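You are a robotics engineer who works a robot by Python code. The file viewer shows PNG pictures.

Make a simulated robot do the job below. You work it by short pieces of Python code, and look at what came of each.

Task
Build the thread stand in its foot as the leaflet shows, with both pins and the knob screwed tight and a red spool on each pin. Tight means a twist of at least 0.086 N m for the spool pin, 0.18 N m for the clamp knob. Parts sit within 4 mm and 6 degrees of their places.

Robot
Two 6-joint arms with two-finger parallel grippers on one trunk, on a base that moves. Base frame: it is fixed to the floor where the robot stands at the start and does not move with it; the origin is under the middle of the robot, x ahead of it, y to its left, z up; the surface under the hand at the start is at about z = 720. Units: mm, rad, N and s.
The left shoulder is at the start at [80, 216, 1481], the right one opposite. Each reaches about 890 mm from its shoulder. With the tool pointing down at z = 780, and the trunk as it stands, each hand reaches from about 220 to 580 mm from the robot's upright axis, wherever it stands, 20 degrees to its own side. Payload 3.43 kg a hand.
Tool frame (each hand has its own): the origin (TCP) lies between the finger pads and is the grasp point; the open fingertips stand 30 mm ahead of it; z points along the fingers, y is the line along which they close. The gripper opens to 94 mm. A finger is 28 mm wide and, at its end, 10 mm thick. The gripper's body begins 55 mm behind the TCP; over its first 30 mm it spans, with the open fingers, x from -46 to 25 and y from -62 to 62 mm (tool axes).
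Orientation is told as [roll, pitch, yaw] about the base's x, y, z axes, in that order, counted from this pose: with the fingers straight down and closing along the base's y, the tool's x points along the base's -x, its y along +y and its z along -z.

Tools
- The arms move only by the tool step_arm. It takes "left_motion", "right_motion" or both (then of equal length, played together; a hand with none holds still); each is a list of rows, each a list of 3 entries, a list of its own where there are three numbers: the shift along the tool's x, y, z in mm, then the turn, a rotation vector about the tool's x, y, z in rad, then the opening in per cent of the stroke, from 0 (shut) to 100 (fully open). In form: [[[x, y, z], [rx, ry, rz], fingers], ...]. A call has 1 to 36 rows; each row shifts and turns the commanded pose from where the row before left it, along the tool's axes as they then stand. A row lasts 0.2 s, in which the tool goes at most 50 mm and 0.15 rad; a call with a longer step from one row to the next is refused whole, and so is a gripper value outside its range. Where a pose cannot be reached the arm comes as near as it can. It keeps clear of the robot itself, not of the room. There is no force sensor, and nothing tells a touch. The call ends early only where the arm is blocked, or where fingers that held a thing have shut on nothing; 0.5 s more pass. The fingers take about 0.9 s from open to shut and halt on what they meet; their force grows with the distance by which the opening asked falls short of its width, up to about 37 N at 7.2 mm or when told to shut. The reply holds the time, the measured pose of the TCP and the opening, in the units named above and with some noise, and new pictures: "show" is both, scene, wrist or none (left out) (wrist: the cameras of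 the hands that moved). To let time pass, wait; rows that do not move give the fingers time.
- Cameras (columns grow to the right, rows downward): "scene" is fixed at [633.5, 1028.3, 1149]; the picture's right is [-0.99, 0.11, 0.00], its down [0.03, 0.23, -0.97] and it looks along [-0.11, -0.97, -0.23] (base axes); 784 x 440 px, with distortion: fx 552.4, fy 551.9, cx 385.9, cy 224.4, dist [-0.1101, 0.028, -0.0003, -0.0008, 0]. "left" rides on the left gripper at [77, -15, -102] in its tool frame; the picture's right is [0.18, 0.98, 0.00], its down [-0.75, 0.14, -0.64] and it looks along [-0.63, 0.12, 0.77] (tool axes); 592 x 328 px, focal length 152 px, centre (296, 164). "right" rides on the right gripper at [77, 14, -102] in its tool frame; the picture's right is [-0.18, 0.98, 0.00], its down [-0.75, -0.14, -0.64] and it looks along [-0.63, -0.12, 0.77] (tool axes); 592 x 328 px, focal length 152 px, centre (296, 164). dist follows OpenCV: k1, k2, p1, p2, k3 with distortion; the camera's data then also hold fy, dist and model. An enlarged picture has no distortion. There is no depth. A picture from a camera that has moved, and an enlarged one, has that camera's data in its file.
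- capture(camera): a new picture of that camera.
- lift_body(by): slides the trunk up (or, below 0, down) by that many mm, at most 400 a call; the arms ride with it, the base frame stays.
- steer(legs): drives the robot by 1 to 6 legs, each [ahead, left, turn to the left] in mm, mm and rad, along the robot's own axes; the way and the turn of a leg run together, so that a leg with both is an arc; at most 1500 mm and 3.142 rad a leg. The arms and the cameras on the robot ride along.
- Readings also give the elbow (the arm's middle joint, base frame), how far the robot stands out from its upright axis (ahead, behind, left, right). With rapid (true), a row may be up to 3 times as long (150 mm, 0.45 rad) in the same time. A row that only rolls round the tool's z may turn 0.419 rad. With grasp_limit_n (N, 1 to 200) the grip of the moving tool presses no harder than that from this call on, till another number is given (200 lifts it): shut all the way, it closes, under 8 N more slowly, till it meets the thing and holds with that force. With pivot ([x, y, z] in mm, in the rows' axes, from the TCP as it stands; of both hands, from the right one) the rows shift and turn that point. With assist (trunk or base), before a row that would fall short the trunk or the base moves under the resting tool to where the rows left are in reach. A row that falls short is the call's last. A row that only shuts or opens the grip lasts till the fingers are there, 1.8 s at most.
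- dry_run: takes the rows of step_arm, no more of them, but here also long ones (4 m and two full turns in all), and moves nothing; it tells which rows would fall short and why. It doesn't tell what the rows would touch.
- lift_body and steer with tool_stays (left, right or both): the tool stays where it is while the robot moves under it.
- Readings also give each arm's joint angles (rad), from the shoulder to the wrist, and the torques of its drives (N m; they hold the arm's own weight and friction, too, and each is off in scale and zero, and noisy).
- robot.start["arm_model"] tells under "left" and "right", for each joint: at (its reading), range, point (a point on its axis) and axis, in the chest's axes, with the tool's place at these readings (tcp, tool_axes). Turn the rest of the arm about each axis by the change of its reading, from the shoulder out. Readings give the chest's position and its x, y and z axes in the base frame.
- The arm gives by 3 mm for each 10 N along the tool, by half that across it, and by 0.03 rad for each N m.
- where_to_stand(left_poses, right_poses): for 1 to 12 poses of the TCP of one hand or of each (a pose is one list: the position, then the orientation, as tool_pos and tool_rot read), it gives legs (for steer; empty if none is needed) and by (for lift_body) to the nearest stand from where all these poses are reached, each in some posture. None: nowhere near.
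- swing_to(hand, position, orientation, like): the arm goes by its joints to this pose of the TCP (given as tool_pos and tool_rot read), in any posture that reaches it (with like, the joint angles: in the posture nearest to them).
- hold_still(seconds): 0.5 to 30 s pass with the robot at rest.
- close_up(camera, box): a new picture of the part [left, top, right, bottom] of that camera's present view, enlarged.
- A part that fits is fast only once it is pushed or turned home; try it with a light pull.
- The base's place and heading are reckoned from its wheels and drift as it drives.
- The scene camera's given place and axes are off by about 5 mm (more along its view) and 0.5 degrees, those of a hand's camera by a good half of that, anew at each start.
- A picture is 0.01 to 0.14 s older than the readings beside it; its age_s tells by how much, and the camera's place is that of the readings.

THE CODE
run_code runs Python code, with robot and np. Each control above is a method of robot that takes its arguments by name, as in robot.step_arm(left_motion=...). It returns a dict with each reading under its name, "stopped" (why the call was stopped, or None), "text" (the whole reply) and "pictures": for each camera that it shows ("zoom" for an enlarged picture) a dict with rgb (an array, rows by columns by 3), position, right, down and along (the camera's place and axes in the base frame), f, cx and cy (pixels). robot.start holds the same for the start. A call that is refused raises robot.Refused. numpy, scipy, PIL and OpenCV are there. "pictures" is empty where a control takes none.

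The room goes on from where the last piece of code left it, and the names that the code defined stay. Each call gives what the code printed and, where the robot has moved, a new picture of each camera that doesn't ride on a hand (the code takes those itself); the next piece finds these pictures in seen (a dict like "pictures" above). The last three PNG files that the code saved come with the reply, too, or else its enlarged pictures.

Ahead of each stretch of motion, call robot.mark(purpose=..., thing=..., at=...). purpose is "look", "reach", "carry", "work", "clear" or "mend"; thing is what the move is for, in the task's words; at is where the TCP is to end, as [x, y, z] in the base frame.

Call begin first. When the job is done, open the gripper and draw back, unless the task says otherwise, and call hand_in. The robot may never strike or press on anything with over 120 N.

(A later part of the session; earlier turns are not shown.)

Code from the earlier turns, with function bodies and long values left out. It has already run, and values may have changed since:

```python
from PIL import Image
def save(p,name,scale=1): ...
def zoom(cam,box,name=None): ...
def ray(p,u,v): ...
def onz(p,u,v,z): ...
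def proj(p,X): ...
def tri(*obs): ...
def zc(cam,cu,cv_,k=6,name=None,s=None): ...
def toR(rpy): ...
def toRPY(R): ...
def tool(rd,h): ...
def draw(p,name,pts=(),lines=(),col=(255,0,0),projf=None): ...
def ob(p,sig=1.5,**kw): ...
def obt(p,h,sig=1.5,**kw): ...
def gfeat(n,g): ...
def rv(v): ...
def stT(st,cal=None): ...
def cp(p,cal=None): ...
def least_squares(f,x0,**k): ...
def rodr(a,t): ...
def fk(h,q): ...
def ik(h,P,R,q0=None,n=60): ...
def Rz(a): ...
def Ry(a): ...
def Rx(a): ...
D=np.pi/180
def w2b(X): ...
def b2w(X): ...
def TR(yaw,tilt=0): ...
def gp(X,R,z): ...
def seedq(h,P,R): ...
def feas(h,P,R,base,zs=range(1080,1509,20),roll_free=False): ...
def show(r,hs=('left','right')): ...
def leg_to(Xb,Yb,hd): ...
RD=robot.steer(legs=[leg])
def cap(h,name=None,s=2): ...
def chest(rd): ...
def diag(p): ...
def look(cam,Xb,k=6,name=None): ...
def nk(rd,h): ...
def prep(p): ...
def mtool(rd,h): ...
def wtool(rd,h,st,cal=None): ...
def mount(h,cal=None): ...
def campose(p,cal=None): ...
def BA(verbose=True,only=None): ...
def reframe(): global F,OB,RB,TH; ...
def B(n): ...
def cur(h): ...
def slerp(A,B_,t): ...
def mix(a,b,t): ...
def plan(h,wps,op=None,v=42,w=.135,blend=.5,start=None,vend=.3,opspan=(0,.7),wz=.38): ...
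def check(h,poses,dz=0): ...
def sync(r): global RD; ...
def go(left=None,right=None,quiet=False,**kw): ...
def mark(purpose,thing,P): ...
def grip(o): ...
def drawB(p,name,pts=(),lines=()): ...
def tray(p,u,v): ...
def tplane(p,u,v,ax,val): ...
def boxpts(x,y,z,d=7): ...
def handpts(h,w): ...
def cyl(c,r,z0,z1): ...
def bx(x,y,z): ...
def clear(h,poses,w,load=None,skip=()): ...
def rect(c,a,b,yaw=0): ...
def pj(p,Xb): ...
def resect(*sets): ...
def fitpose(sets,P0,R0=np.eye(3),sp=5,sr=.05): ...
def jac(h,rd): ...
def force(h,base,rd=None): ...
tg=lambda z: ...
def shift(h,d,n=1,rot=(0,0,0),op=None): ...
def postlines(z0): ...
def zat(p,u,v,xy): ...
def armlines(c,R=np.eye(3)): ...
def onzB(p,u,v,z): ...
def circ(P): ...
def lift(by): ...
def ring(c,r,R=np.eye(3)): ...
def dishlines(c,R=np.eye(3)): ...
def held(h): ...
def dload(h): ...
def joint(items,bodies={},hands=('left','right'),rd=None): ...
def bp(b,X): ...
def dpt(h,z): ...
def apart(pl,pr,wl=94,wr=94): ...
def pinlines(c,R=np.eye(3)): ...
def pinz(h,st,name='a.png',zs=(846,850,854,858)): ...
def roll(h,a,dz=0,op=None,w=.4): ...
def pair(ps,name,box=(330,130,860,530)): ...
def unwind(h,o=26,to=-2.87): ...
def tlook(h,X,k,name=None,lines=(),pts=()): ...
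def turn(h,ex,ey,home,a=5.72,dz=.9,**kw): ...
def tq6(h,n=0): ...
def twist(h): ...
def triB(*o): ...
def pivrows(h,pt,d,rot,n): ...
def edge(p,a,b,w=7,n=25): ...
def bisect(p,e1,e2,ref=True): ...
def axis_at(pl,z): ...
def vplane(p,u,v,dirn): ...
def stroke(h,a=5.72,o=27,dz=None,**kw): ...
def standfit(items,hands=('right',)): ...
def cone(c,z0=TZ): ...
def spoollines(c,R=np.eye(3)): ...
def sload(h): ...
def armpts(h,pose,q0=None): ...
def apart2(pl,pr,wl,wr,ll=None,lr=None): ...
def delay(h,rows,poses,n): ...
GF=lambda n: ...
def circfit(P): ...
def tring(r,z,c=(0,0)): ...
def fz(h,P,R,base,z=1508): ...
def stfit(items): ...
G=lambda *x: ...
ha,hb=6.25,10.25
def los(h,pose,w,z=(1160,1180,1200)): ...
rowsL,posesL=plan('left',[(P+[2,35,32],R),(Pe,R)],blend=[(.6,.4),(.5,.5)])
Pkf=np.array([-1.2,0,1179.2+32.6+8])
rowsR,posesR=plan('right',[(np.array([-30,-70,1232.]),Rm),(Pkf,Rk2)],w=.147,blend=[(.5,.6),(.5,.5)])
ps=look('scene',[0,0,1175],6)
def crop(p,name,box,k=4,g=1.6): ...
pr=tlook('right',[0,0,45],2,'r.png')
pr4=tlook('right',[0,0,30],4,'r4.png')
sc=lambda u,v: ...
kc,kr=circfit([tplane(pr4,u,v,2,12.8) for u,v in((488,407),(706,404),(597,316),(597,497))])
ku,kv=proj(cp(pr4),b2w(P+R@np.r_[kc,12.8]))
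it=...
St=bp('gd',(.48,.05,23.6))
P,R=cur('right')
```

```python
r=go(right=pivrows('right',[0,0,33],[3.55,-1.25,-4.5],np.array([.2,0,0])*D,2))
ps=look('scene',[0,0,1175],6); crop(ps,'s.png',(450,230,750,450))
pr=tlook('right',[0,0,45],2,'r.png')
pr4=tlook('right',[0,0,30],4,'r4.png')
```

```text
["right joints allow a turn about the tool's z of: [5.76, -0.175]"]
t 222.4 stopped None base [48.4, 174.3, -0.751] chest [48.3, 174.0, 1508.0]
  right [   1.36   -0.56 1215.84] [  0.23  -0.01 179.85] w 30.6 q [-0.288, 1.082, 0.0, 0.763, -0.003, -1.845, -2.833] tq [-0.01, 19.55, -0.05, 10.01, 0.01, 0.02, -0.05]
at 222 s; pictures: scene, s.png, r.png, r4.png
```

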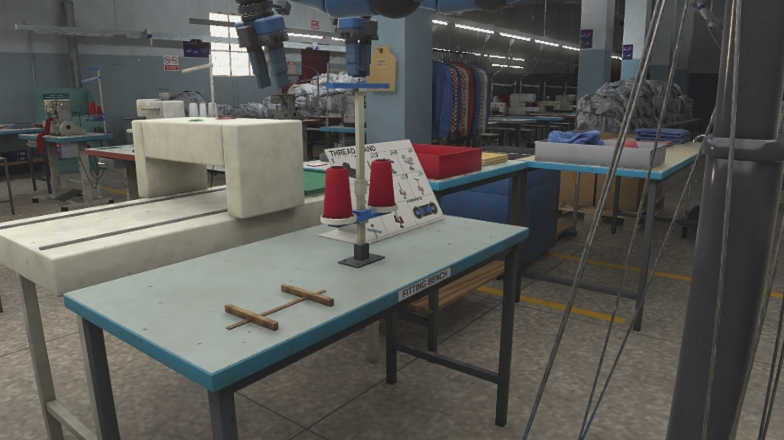

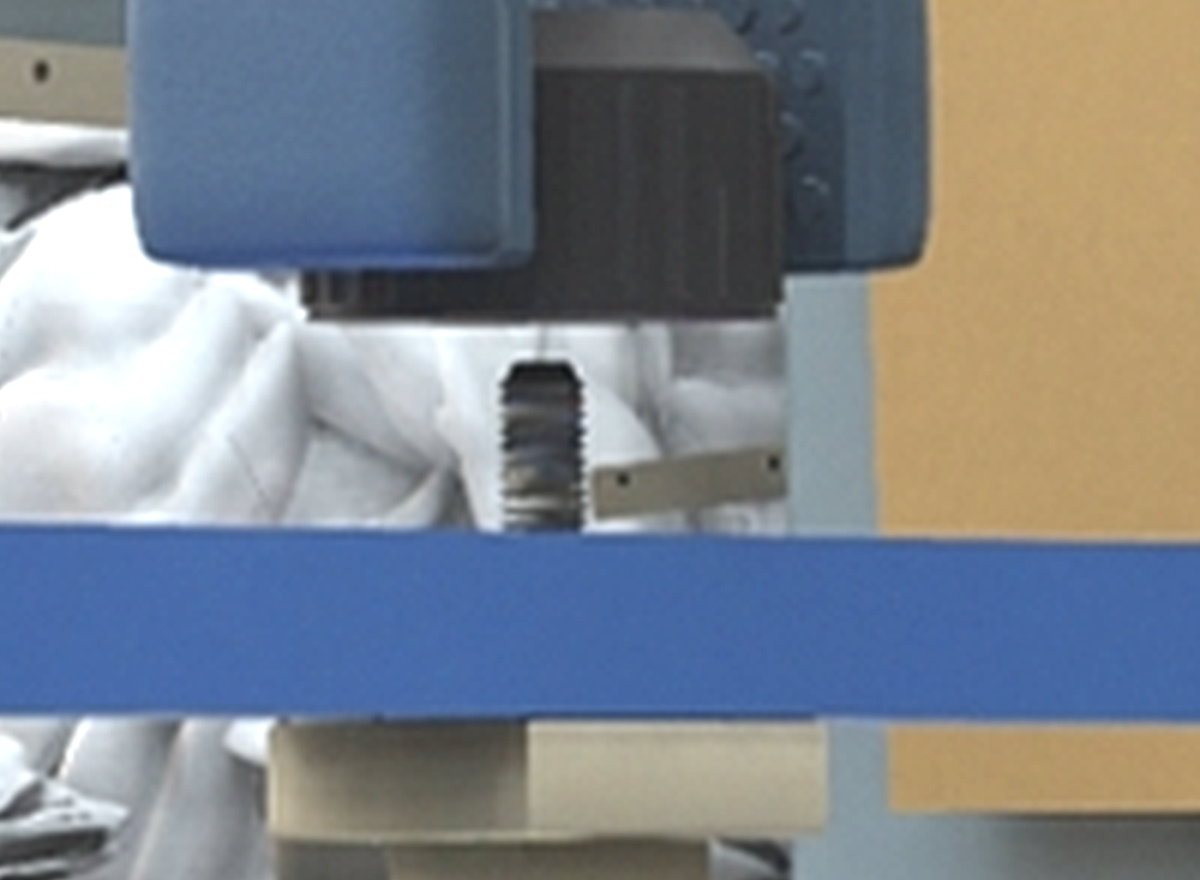

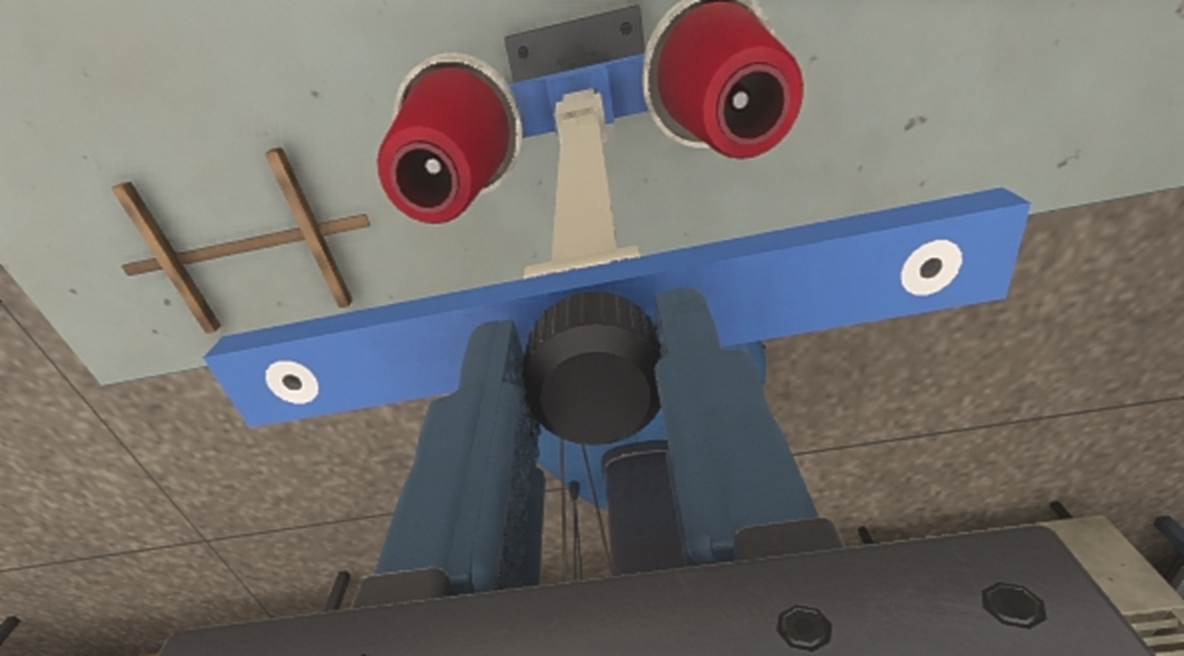

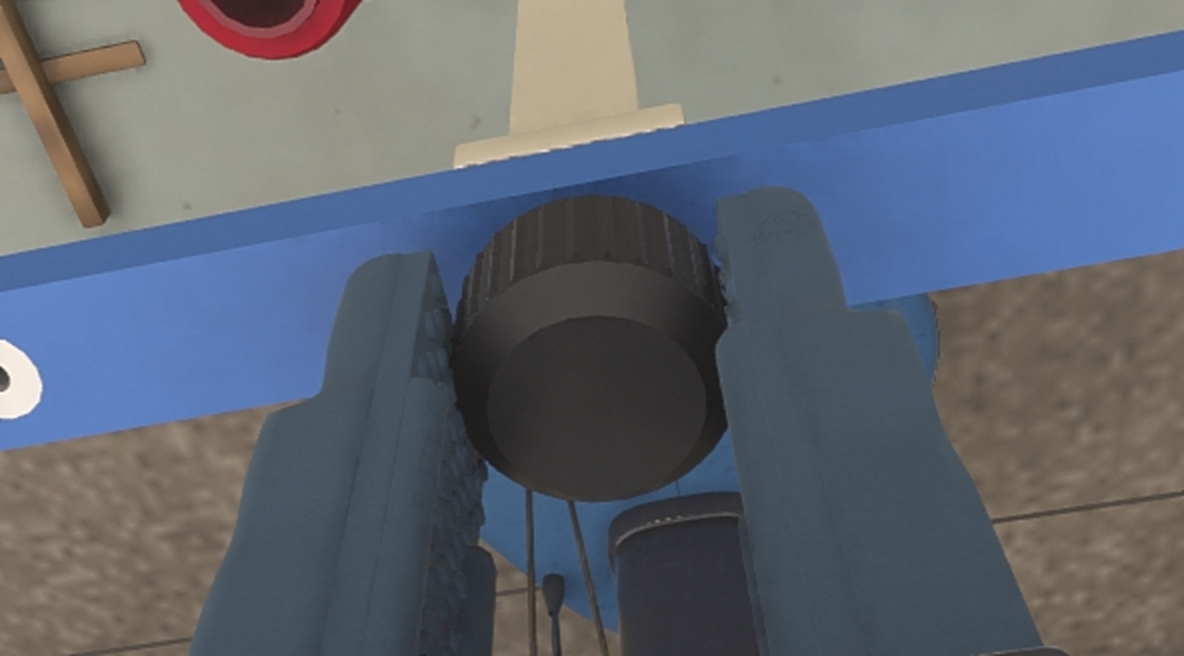

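```python
it=[(pr,'gd',(0,85,12.2),292,382,1),(pr,'gd',(0,-85,12.2),931,267,1),(pr,'gd',(12,105,12),204,357),(pr,'gd',(-12,105,12),251,427),(pr,'gd',(12,-105,12),1030,202),(pr,'gd',(-12,-105,12),1006,299),(pr,None,'sC',523,52),(pr,None,'sD',625.5,27.5),(pr4,'kn',(0,0,20),ku,kv,1),
(ps,'kn',(0,0,0),*sc(541.5,316),.4),(ps,'gd',(.48,.05,23.6),*sc(541,360),.4),(ps,'right',(0,0,32.9),*sc(541.5,316),2)]
P,R=cur('right')
joint(it,dict(gd=([0,0,1155.5],np.eye(3),5,8),kn=([1,0,1182],R@TR(180,0).T,5,2)),hands=('right',))
St=bp('gd',(.48,.05,23.6));off=St-bp('kn',(0,0,0));print('stud',St,'offset',off)
if np.linalg.norm(off[:2])<.6:
    RD0=RD;P0=cur('right')[0]; mark('work','clamp knob',P0+[0,0,-14.5])
    r=go(right=shift('right',[off[0],off[1],-7],3));F=force('right',RD0);print(F,cur('right')[0]-P0)
    psa=look('scene',[0,0,1175],6); crop(psa,'sa.png',(450,230,750,450))
    if F[2]>-2.5:
        r=go(right=shift('right',[0,0,-6.5],2));F=force('right',RD0);print(F,cur('right')[0]-P0)
    ps=look('scene',[0,0,1175],6); crop(ps,'s.png',(450,230,750,450))
```

```text
res [ 0.3  0.1 -0.1  0.9 -0.5  0.2 -0.6 -0.3  0.6 -0.3 -0.4 -1.  -0.2  0.1  0.5  0.1 -0.1 -0.1  0.2 -0.1  0.1  0.1 -0.8 -0.5]
right [ 0.77 -0.08 -0.55  0.08  0.33 -0.4 ]
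gd [   0.42    0.18 1155.6 ] [-0.27  0.17  0.18]
kn [   1.41   -0.29 1182.13] [-0.22  0.01 -0.15]
stud [   0.97    0.35 1179.2 ] offset [-0.44  0.64 -2.93]
at 222 s; pictures: none, as the robot has not moved
```

```python
def eyelet(h,X):
    p=look(h,X,6);g=p['rgb'].astype(float);m=(g[...,0]>170)&(g[...,2]-g[...,0]<35)
    import scipy.ndimage as ni
    lab,n=ni.label(ni.binary_fill_holes(m));u,v=proj(cp(p),b2w(X))/p['s'];l=lab[int(v),int(u)];yy,xx=np.nonzero(lab==l)
    mm=(lab==l)^ni.binary_erosion(lab==l);yy,xx=np.nonzero(mm)
    c,r=circfit([onzB(p,(x+.5)*p['s'],(y+.5)*p['s'],1167.7) for x,y in zip(xx,yy)]);return c,r
e1=eyelet('right',[0,85,1167.7]);e2=eyelet('right',[0,-85,1167.7]);print(e1,e2,(e1[0]+e2[0])/2)
print('collar',onzB(pr4,456,145,1147.6),onzB(pr4,681,103,1147.6),onzB(pr4,453,167,1155.6),onzB(pr4,685,123,1155.6))
pk=tlook('right',[0,0,20],6); im=Image.fromarray(pk['rgb']).resize((1184,656),Image.LANCZOS).point(lambda x:min(255,int(x*2.5)))
from PIL import ImageDraw
d=ImageDraw.Draw(im)
for rr,z in((12,20),(16,16),(16,0)):
    for x in tring(rr,z): u,v=proj(cp(pk),b2w(bp('kn',x)));d.ellipse([u-1,v-1,u+1,v+1],fill=(255,0,0))
im.save('k.png')
```

```text
(array([ 0.18, 85.17]), np.float64(6.905838329182192)) (array([  0.25, -85.09]), np.float64(6.907940672485224)) [0.22 0.04]
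collar [  12.33   16.25 1147.6 ] [  12.14  -15.37 1147.6 ] [  12.57   16.11 1155.6 ] [  12.53  -15.29 1155.6 ]
at 222 s; pictures: k.png
```

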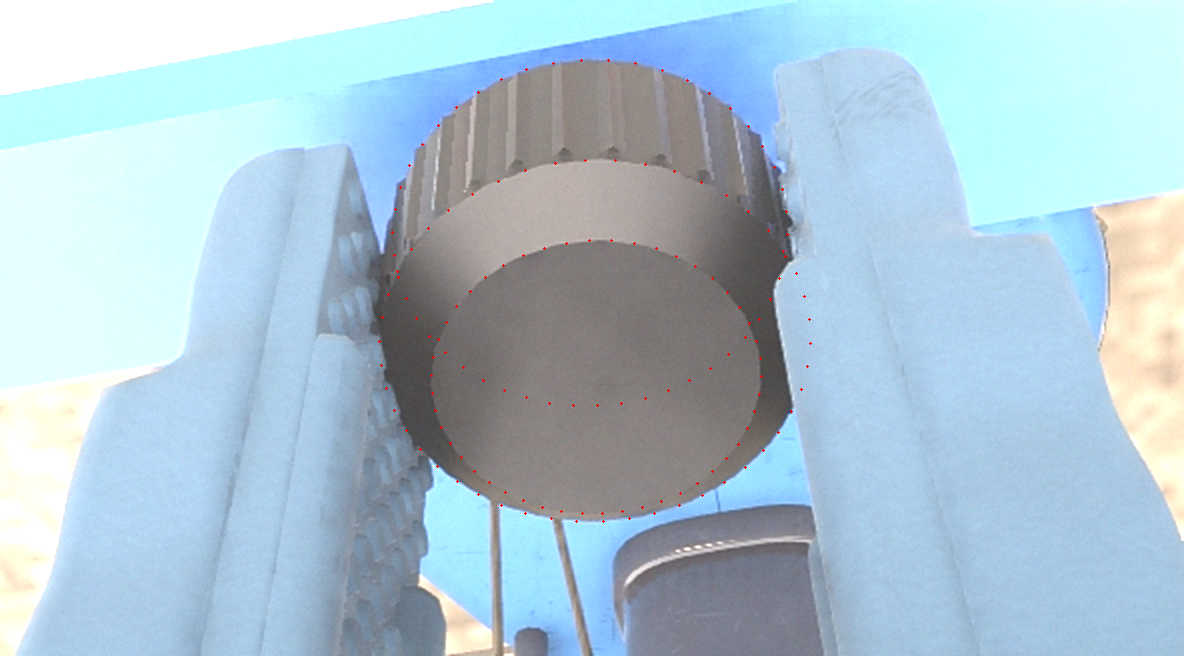

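```python
RD0=RD;P0=cur('right')[0]; mark('work','clamp knob',P0+[0,0,-14.5])
r=go(right=shift('right',[-.5,.55,-2],1)+shift('right',[0,0,-5],2));F=force('right',RD0);print(F,cur('right')[0]-P0)
psa=look('scene',[0,0,1175],6); crop(psa,'sa.png',(450,230,750,450))
if F[2]>-2.5:
    r=go(right=shift('right',[0,0,-6.5],2));F=force('right',RD0);print(F,cur('right')[0]-P0)
    ps=look('scene',[0,0,1175],6); crop(ps,'s.png',(450,230,750,450))
```

```text
["right joints allow a turn about the tool's z of: [5.76, -0.175]"]
t 223.4 stopped None base [48.4, 174.3, -0.751] chest [48.2, 174.2, 1508.0]
  right [   0.72   -0.3  1207.89] [  0.19   0.02 179.87] w 30.6 q [-0.29, 1.075, 0.0, 0.756, -0.003, -1.831, -2.831] tq [0.37, 20.47, 0.09, 9.81, 0.02, 0.13, -0.06]
[ 1.61 -0.06  0.69  0.04  0.22  0.01] [-1.24 -0.22 -7.4 ]
["right joints allow a turn about the tool's z of: [5.76, -0.175]"]
t 224.2 stopped None base [48.4, 174.3, -0.751] chest [46.9, 176.7, 1508.2]
  right [   1.27    0.31 1204.8 ] [ -0.08   0.17 179.86] w 30.6 q [-0.288, 1.075, 0.0, 0.744, 0.0, -1.815, -2.833] tq [-0.02, 17.1, -0.06, 8.05, -0.08, 0.08, -0.1]
[ 1.41  0.35 -4.45 -0.14  0.2   0.05] [ -0.69   0.39 -10.5 ]
at 224 s; pictures: scene, sa.png, s.png
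```

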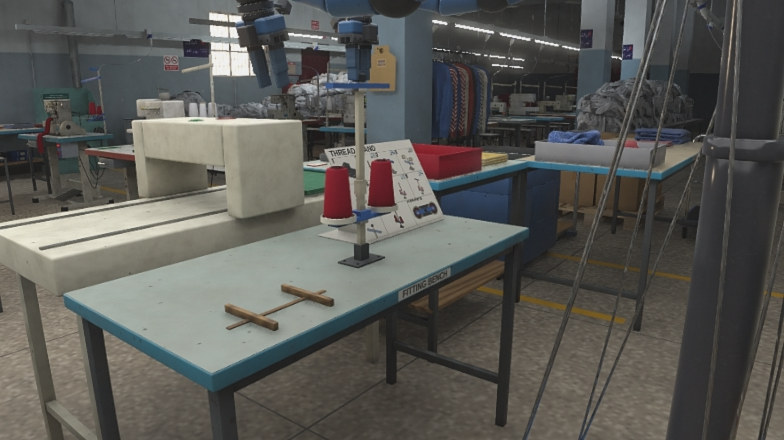

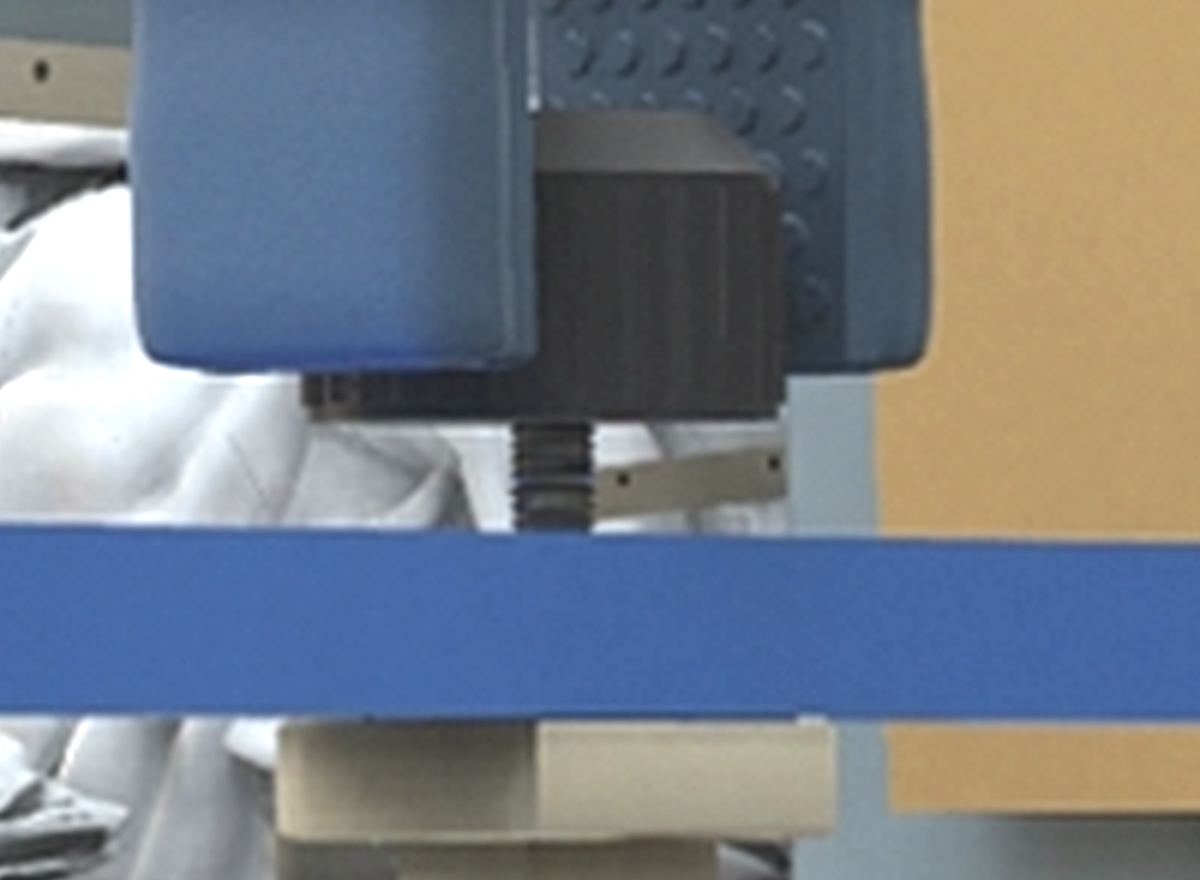

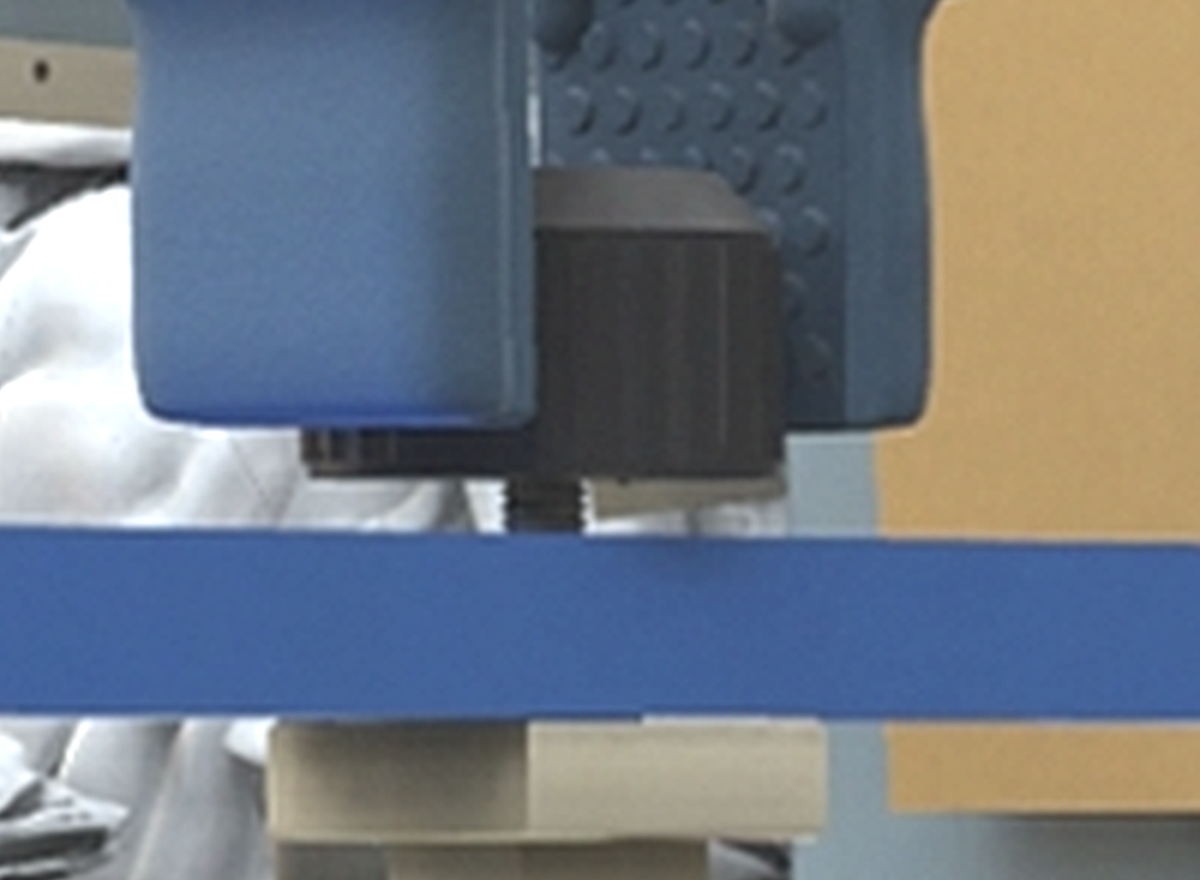

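```python
r=go(right=roll('right',5.68,.9,op=0,w=.41)); print('twist',twist('right'),force('right',RD0))
ps=look('scene',[0,0,1175],6); crop(ps,'s.png',(450,230,750,450))
pr=tlook('right',[0,0,35],2,'r.png')
```

```text
["right joints allow a turn about the tool's z of: [0.175, -5.76]"]
t 227.6 stopped None base [48.4, 174.3, -0.751] chest [47.2, 176.3, 1508.1]
  right [   1.63   -0.08 1203.98] [  -0.12   -0.08 -145.18] w 30.6 q [-0.288, 1.082, 0.0, 0.724, 0.002, -1.812, 2.84] tq [0.03, 17.09, 0.07, 6.89, -0.02, 0.21, -0.05]
twist 0.016 [ 3.52  1.04 -5.6  -0.19  0.55  0.  ]
at 228 s; pictures: scene, s.png, r.png
```

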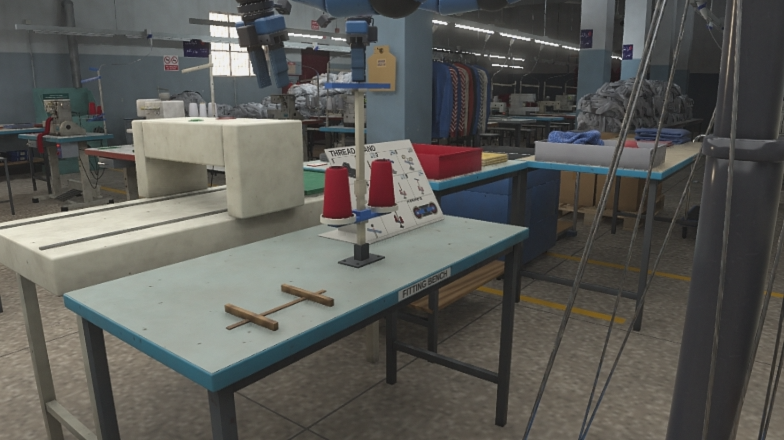

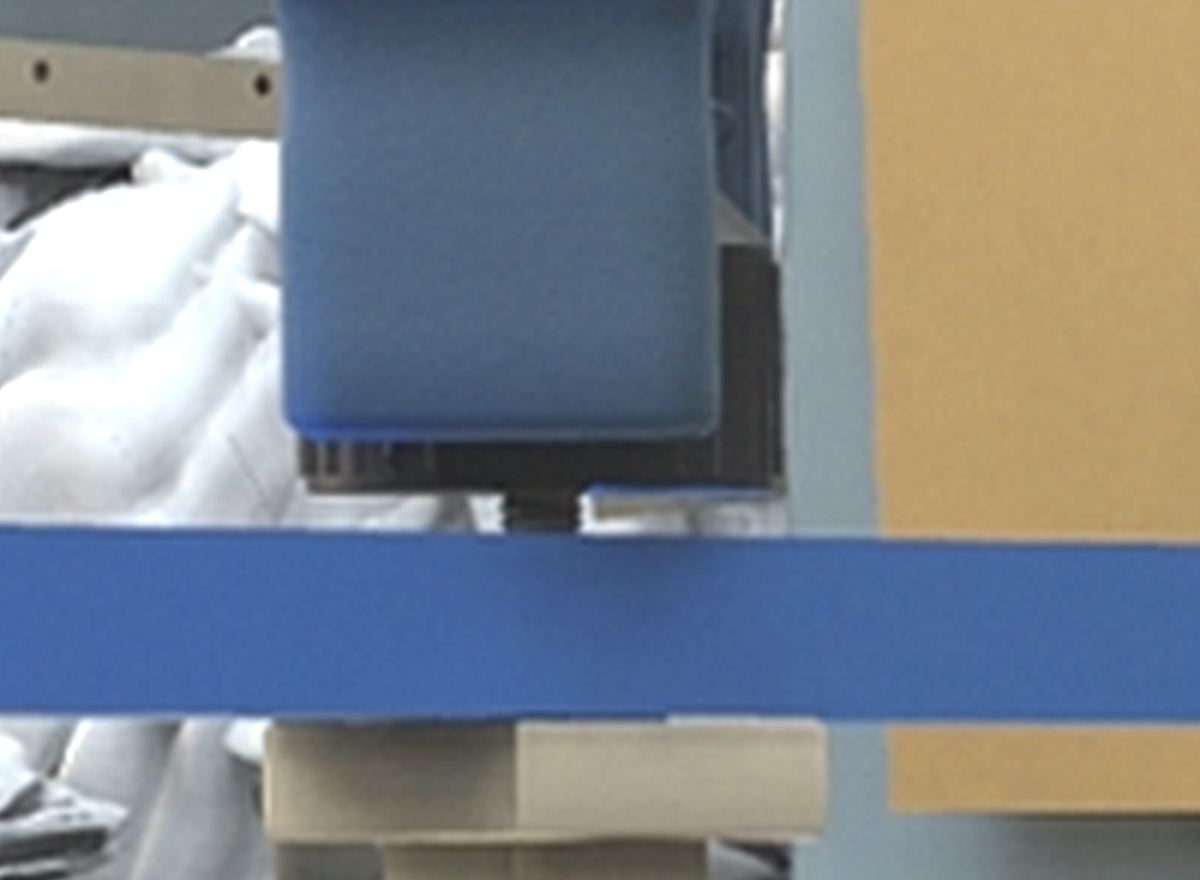

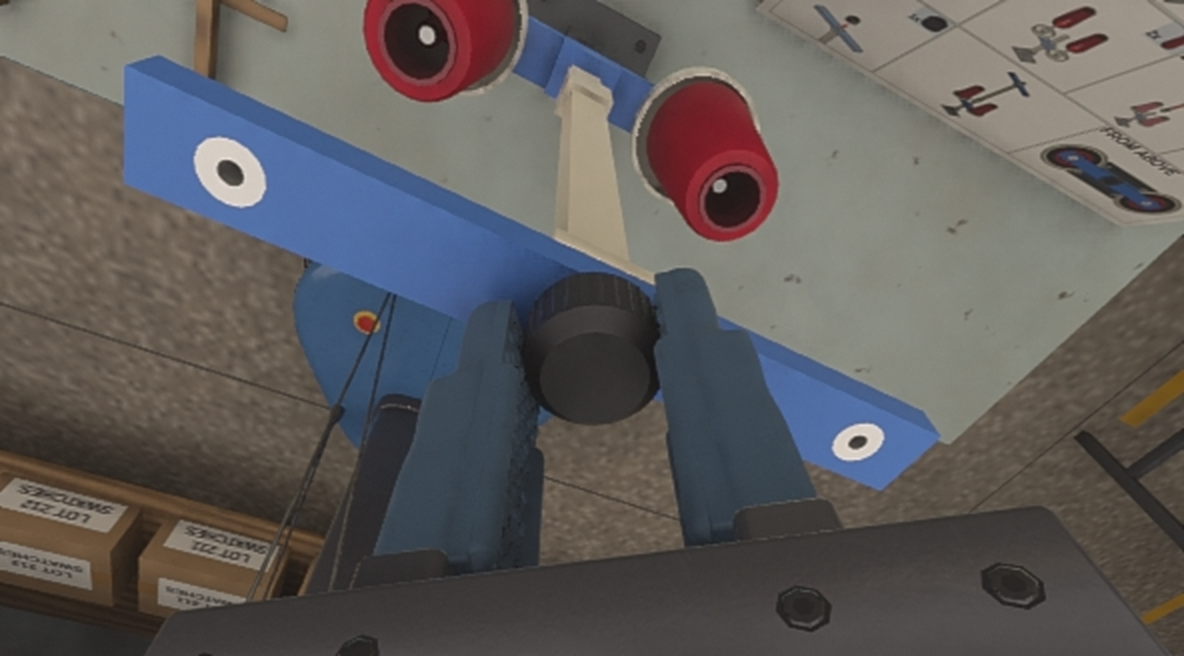

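```python
q=RD['right_joint angles'][6]
r=go(right=[[[0,0,-3],[0,0,0],0]]+grip(48)+roll('right',-2.87-q,op=48,w=.41)+grip(0)+roll('right',5.72,.91,op=0,w=.41)); print('twist',twist('right'),force('right',RD0))
ps=look('scene',[0,0,1175],6); crop(ps,'s.png',(450,230,750,450))
pr=tlook('right',[0,0,35],2,'r.png')
```

```text
["right joints allow a turn about the tool's z of: [0.0, -5.76]"]
t 235.9 stopped None base [48.4, 174.3, -0.751] chest [48.3, 175.1, 1507.3]
  right [   1.5    -0.31 1202.72] [  -0.17   -0.26 -146.09] w 30.6 q [-0.288, 1.079, 0.0, 0.731, 0.002, -1.812, 2.855] tq [0.38, 18.92, 0.24, 9.32, 0.12, 0.06, -0.1]
twist -0.034 [ 0.89 -0.33 -1.34  0.14  0.17  0.05]
at 236 s; pictures: scene, s.png, r.png
```

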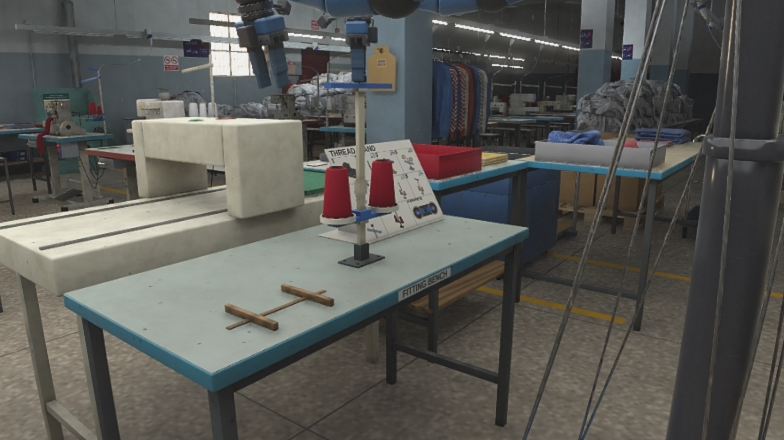

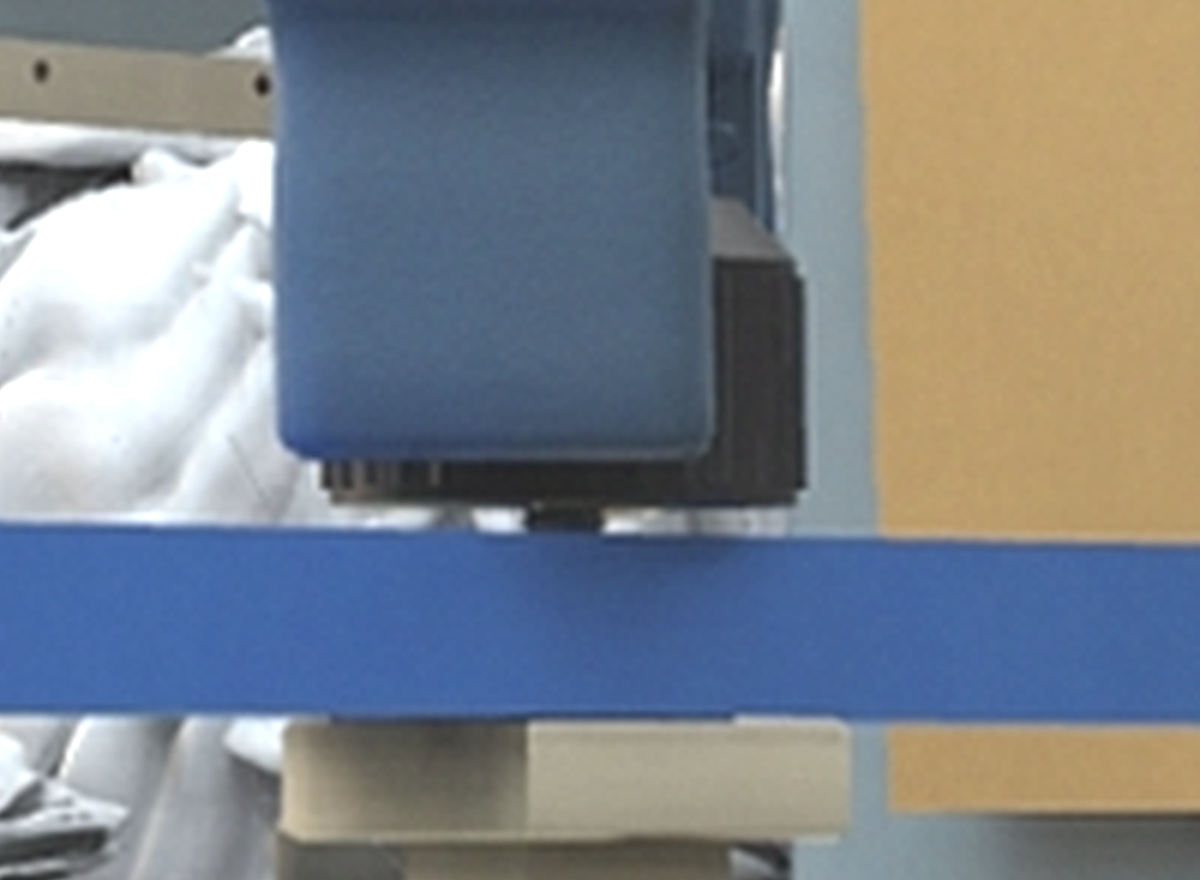

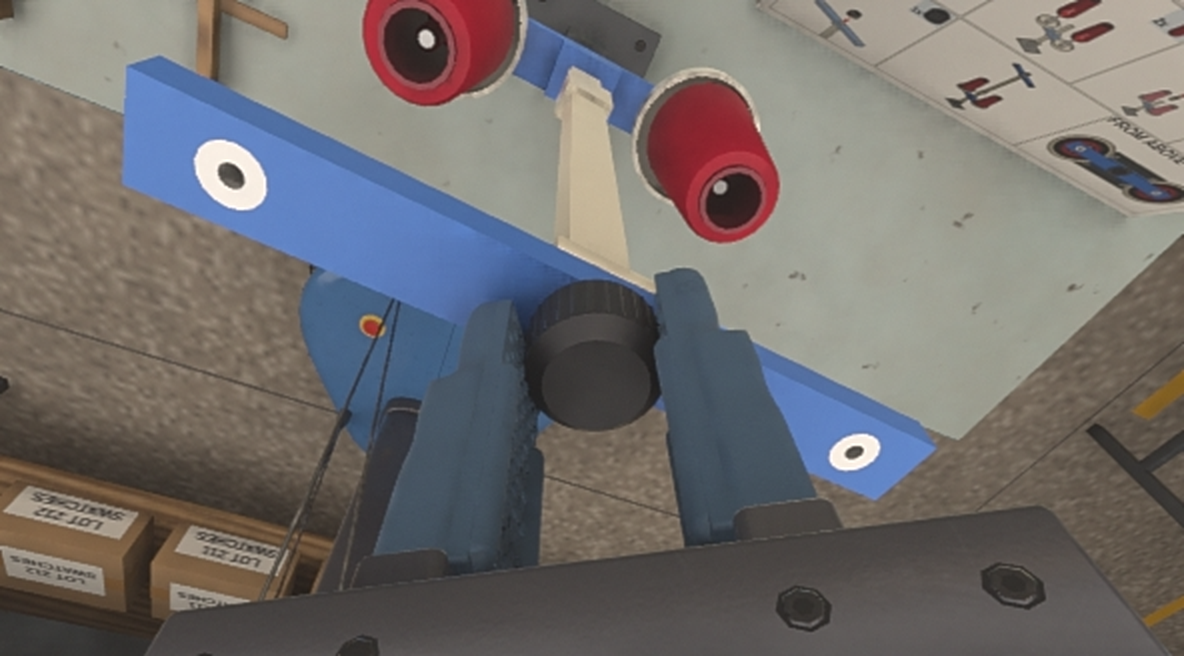

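```python
r=unwind('right',48)
ps=look('scene',[0,0,1175],6); crop(ps,'s.png',(450,230,750,450))
def knobview(name='r.png',z=12.6):
    pk=tlook('right',[0,0,20],5); im=Image.fromarray(pk['rgb']).resize((1184,656),Image.LANCZOS).point(lambda x:min(255,int(x*1.8)));d=ImageDraw.Draw(im);P,R=cur('right')
    for x in tring(12,z): u,v=proj(cp(pk),b2w(P+R@x));d.ellipse([u-1,v-1,u+1,v+1],fill=(255,0,0))
    im.save(name);return pk
pk=knobview()
def guidepos():
    e1=eyelet('right',[0,85,1167.7]);e2=eyelet('right',[0,-85,1167.7]);c=(e1[0]+e2[0])/2;d=e1[0]-e2[0];P,R=cur('right')
    print('guide',c,'yaw',-np.arctan2(d[0],d[1])/D,'r',round(e1[1],1),round(e2[1],1),'in tool',R.T@(np.r_[c,1167.7]-P));return c
guidepos()
```

```text
["right joints allow a turn about the tool's z of: [5.76, 0.0]"]
t 239.9 stopped None base [48.4, 174.3, -0.751] chest [48.4, 174.9, 1507.2]
  right [   1.87    0.1  1202.02] [  -0.22   -0.07 -178.03] w 44.7 q [-0.288, 1.075, 0.0, 0.738, 0.003, -1.813, -2.869] tq [0.75, 19.51, 0.25, 10.09, 0.04, 0.01, -0.06]
guide [-0.2  -0.64] yaw -3.670600416434576 r 6.9 6.9 in tool [-2.05  0.8  34.32]
at 240 s; pictures: scene, s.png, r.png
```

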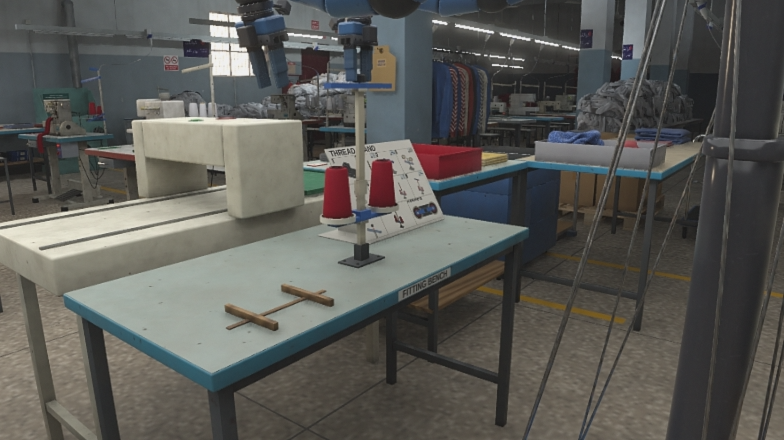

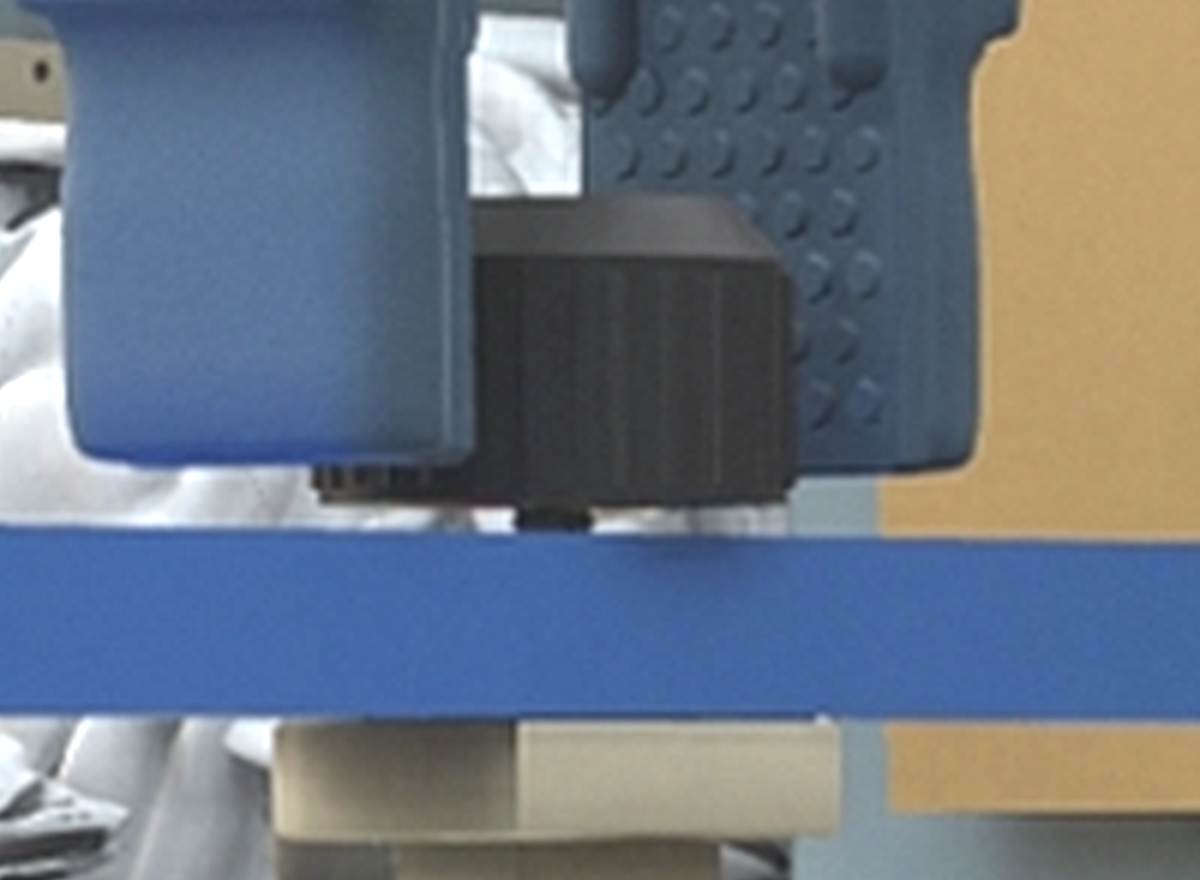

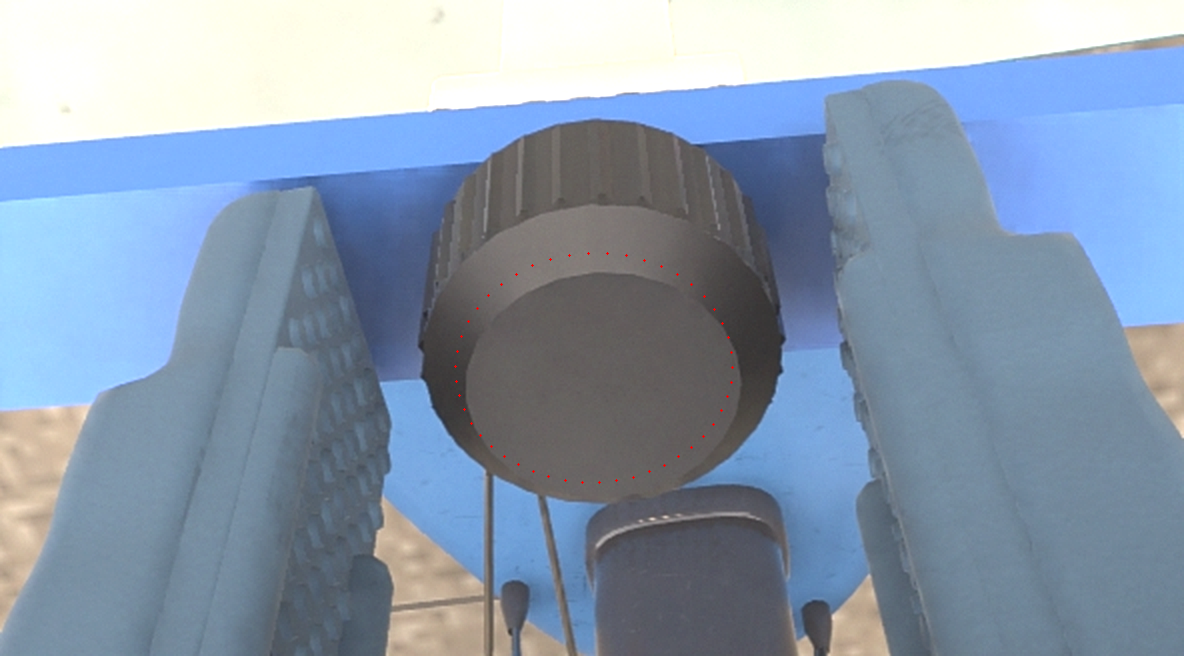

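```python
r=go(right=[[[-1.7,.7,-.8],[0,0,0],46]]+grip(0)+roll('right',5.72,.91,op=0,w=.41)); print('twist',twist('right'),force('right',RD0))
if twist('right')<.1:
    r=unwind('right',48)
ps=look('scene',[0,0,1175],6); crop(ps,'s.png',(450,230,750,450))
pk=knobview(); guidepos()
```

```text
["right joints allow a turn about the tool's z of: [0.0, -5.76]"]
t 244.0 stopped None base [48.4, 174.3, -0.751] chest [48.0, 175.4, 1507.2]
  right [   0.25    0.09 1201.62] [  -0.28   -0.13 -145.87] w 30.8 q [-0.288, 1.068, 0.0, 0.75, 0.002, -1.822, 2.852] tq [1.59, 18.54, -0.04, 8.79, -0.12, 0.14, -0.05]
twist 0.016 [ 2.29 -1.7  -2.37  0.21  0.31 -0.  ]
["right joints allow a turn about the tool's z of: [5.76, 0.0]"]
t 248.3 stopped None base [48.4, 174.3, -0.751] chest [48.5, 174.9, 1507.2]
  right [   0.44   -1.3  1201.7 ] [  -0.07   -0.28 -177.62] w 45.9 q [-0.286, 1.066, 0.0, 0.754, 0.002, -1.824, -2.876] tq [-0.27, 19.2, -0.09, 9.55, 0.05, 0.04, -0.02]
guide [-7.93  1.56] yaw 0.9822148834825405 r 48.2 6.9 in tool [-8.08 -3.16 34.04]
at 248 s; pictures: scene, s.png, r.png
```

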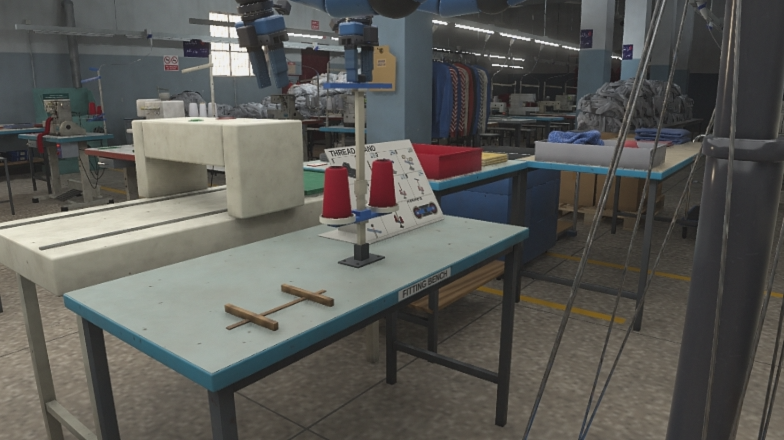

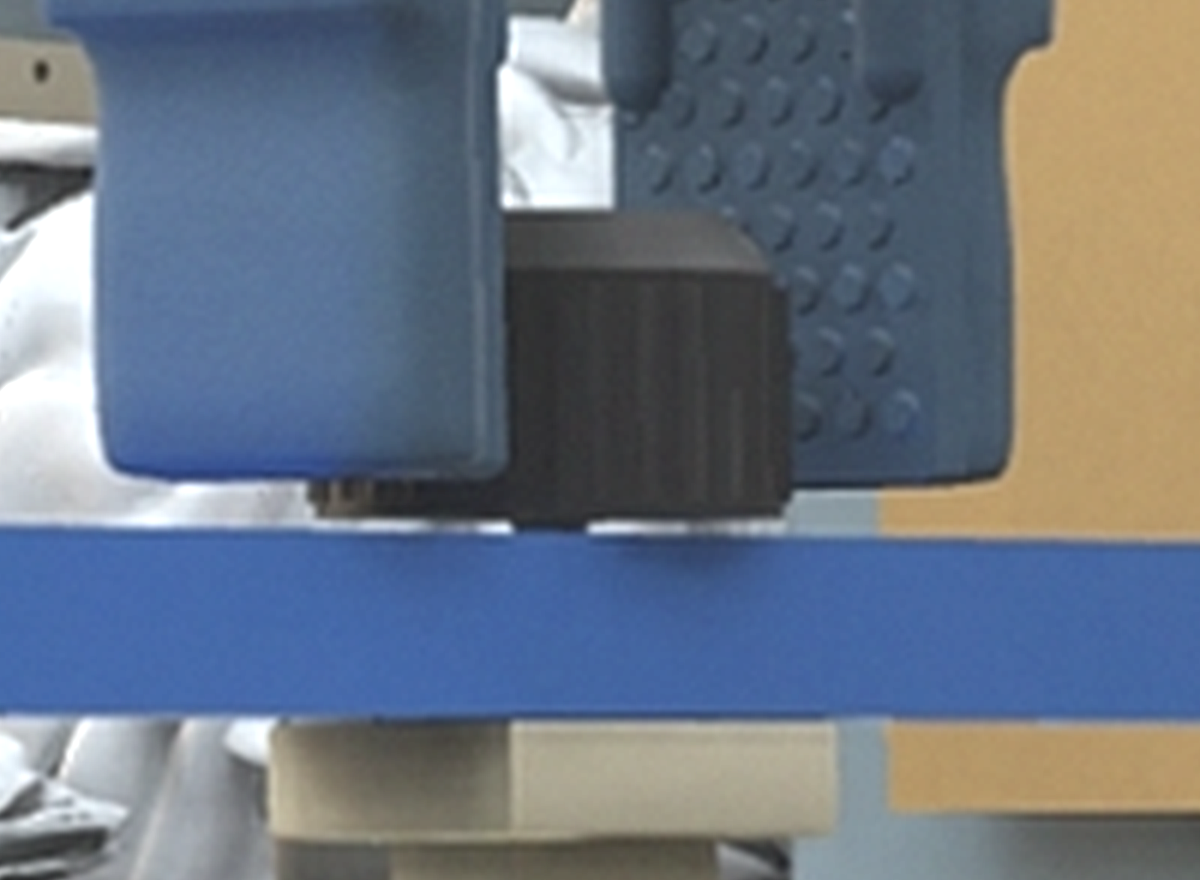

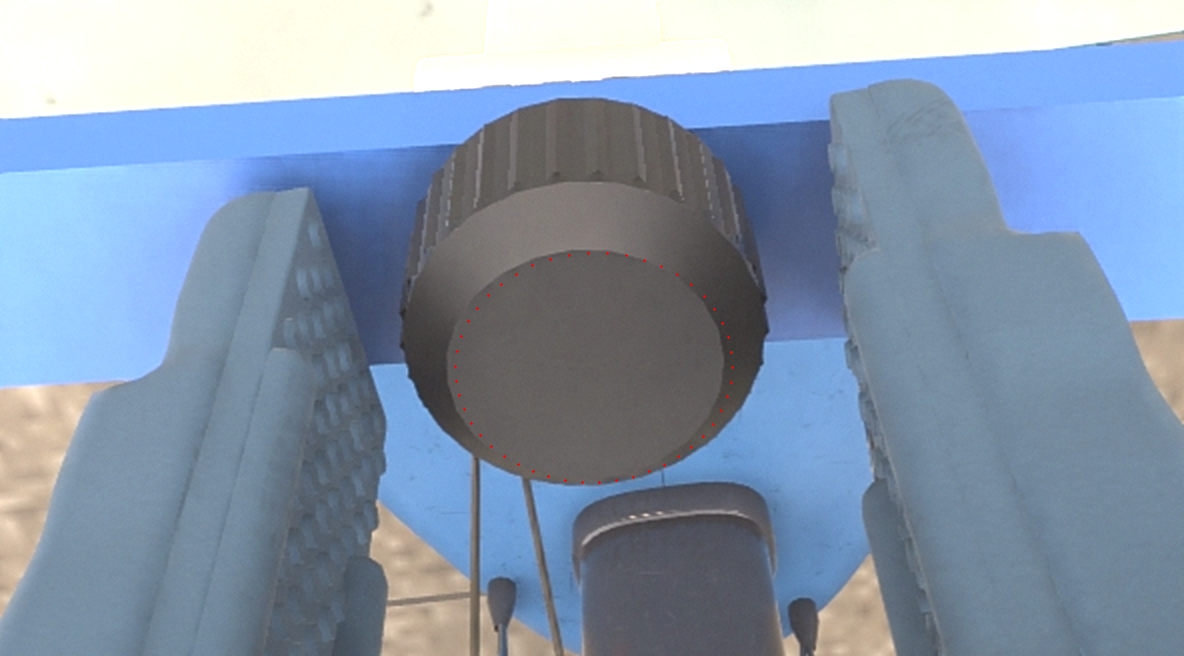

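```python
r=go(right=grip(0)+roll('right',5.72,.91,op=0,w=.41)); print('twist',twist('right'),force('right',RD0))
if twist('right')<.1:
    r=unwind('right',48,to=-2.4)
ps=look('scene',[0,0,1175],6); crop(ps,'s.png',(450,230,750,450))
def guidepos(yaw=-4):
    e1=eyelet('right',Rz(yaw*D)@[0,85,1167.7]);e2=eyelet('right',Rz(yaw*D)@[0,-85,1167.7]);c=(e1[0]+e2[0])/2;d=e1[0]-e2[0];P,R=cur('right')
    print('guide',c,'yaw',-np.arctan2(d[0],d[1])/D,'r',round(e1[1],1),round(e2[1],1),'in tool',R.T@(np.r_[c,1167.7]-P));return c
pk=knobview(); guidepos()
```

```text
["right joints allow a turn about the tool's z of: [0.175, -5.76]"]
t 252.4 stopped None base [48.4, 174.3, -0.751] chest [48.3, 175.0, 1507.2]
  right [  -0.26   -1.31 1200.72] [  -0.04   -0.11 -145.58] w 30.5 q [-0.288, 1.061, 0.0, 0.761, 0.0, -1.822, 2.847] tq [0.03, 19.58, -0.11, 8.69, -0.02, 0.16, -0.04]
twist 0.026000000000000002 [ 2.6   0.77 -1.28 -0.14  0.4  -0.01]
["right joints allow a turn about the tool's z of: [5.411, -0.524]"]
t 256.7 stopped None base [48.4, 174.3, -0.751] chest [48.4, 174.9, 1507.2]
  right [  -0.28   -0.09 1200.6 ] [  0.09  -0.13 155.17] w 45.5 q [-0.288, 1.066, 0.0, 0.749, 0.0, -1.817, -2.402] tq [0.51, 20.03, 0.2, 9.52, 0.02, 0.12, -0.02]
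guide [-1.05 -0.19] yaw -4.757917729341986 r 6.8 6.9 in tool [-0.58  0.36 32.9 ]
at 257 s; pictures: scene, s.png, r.png
```

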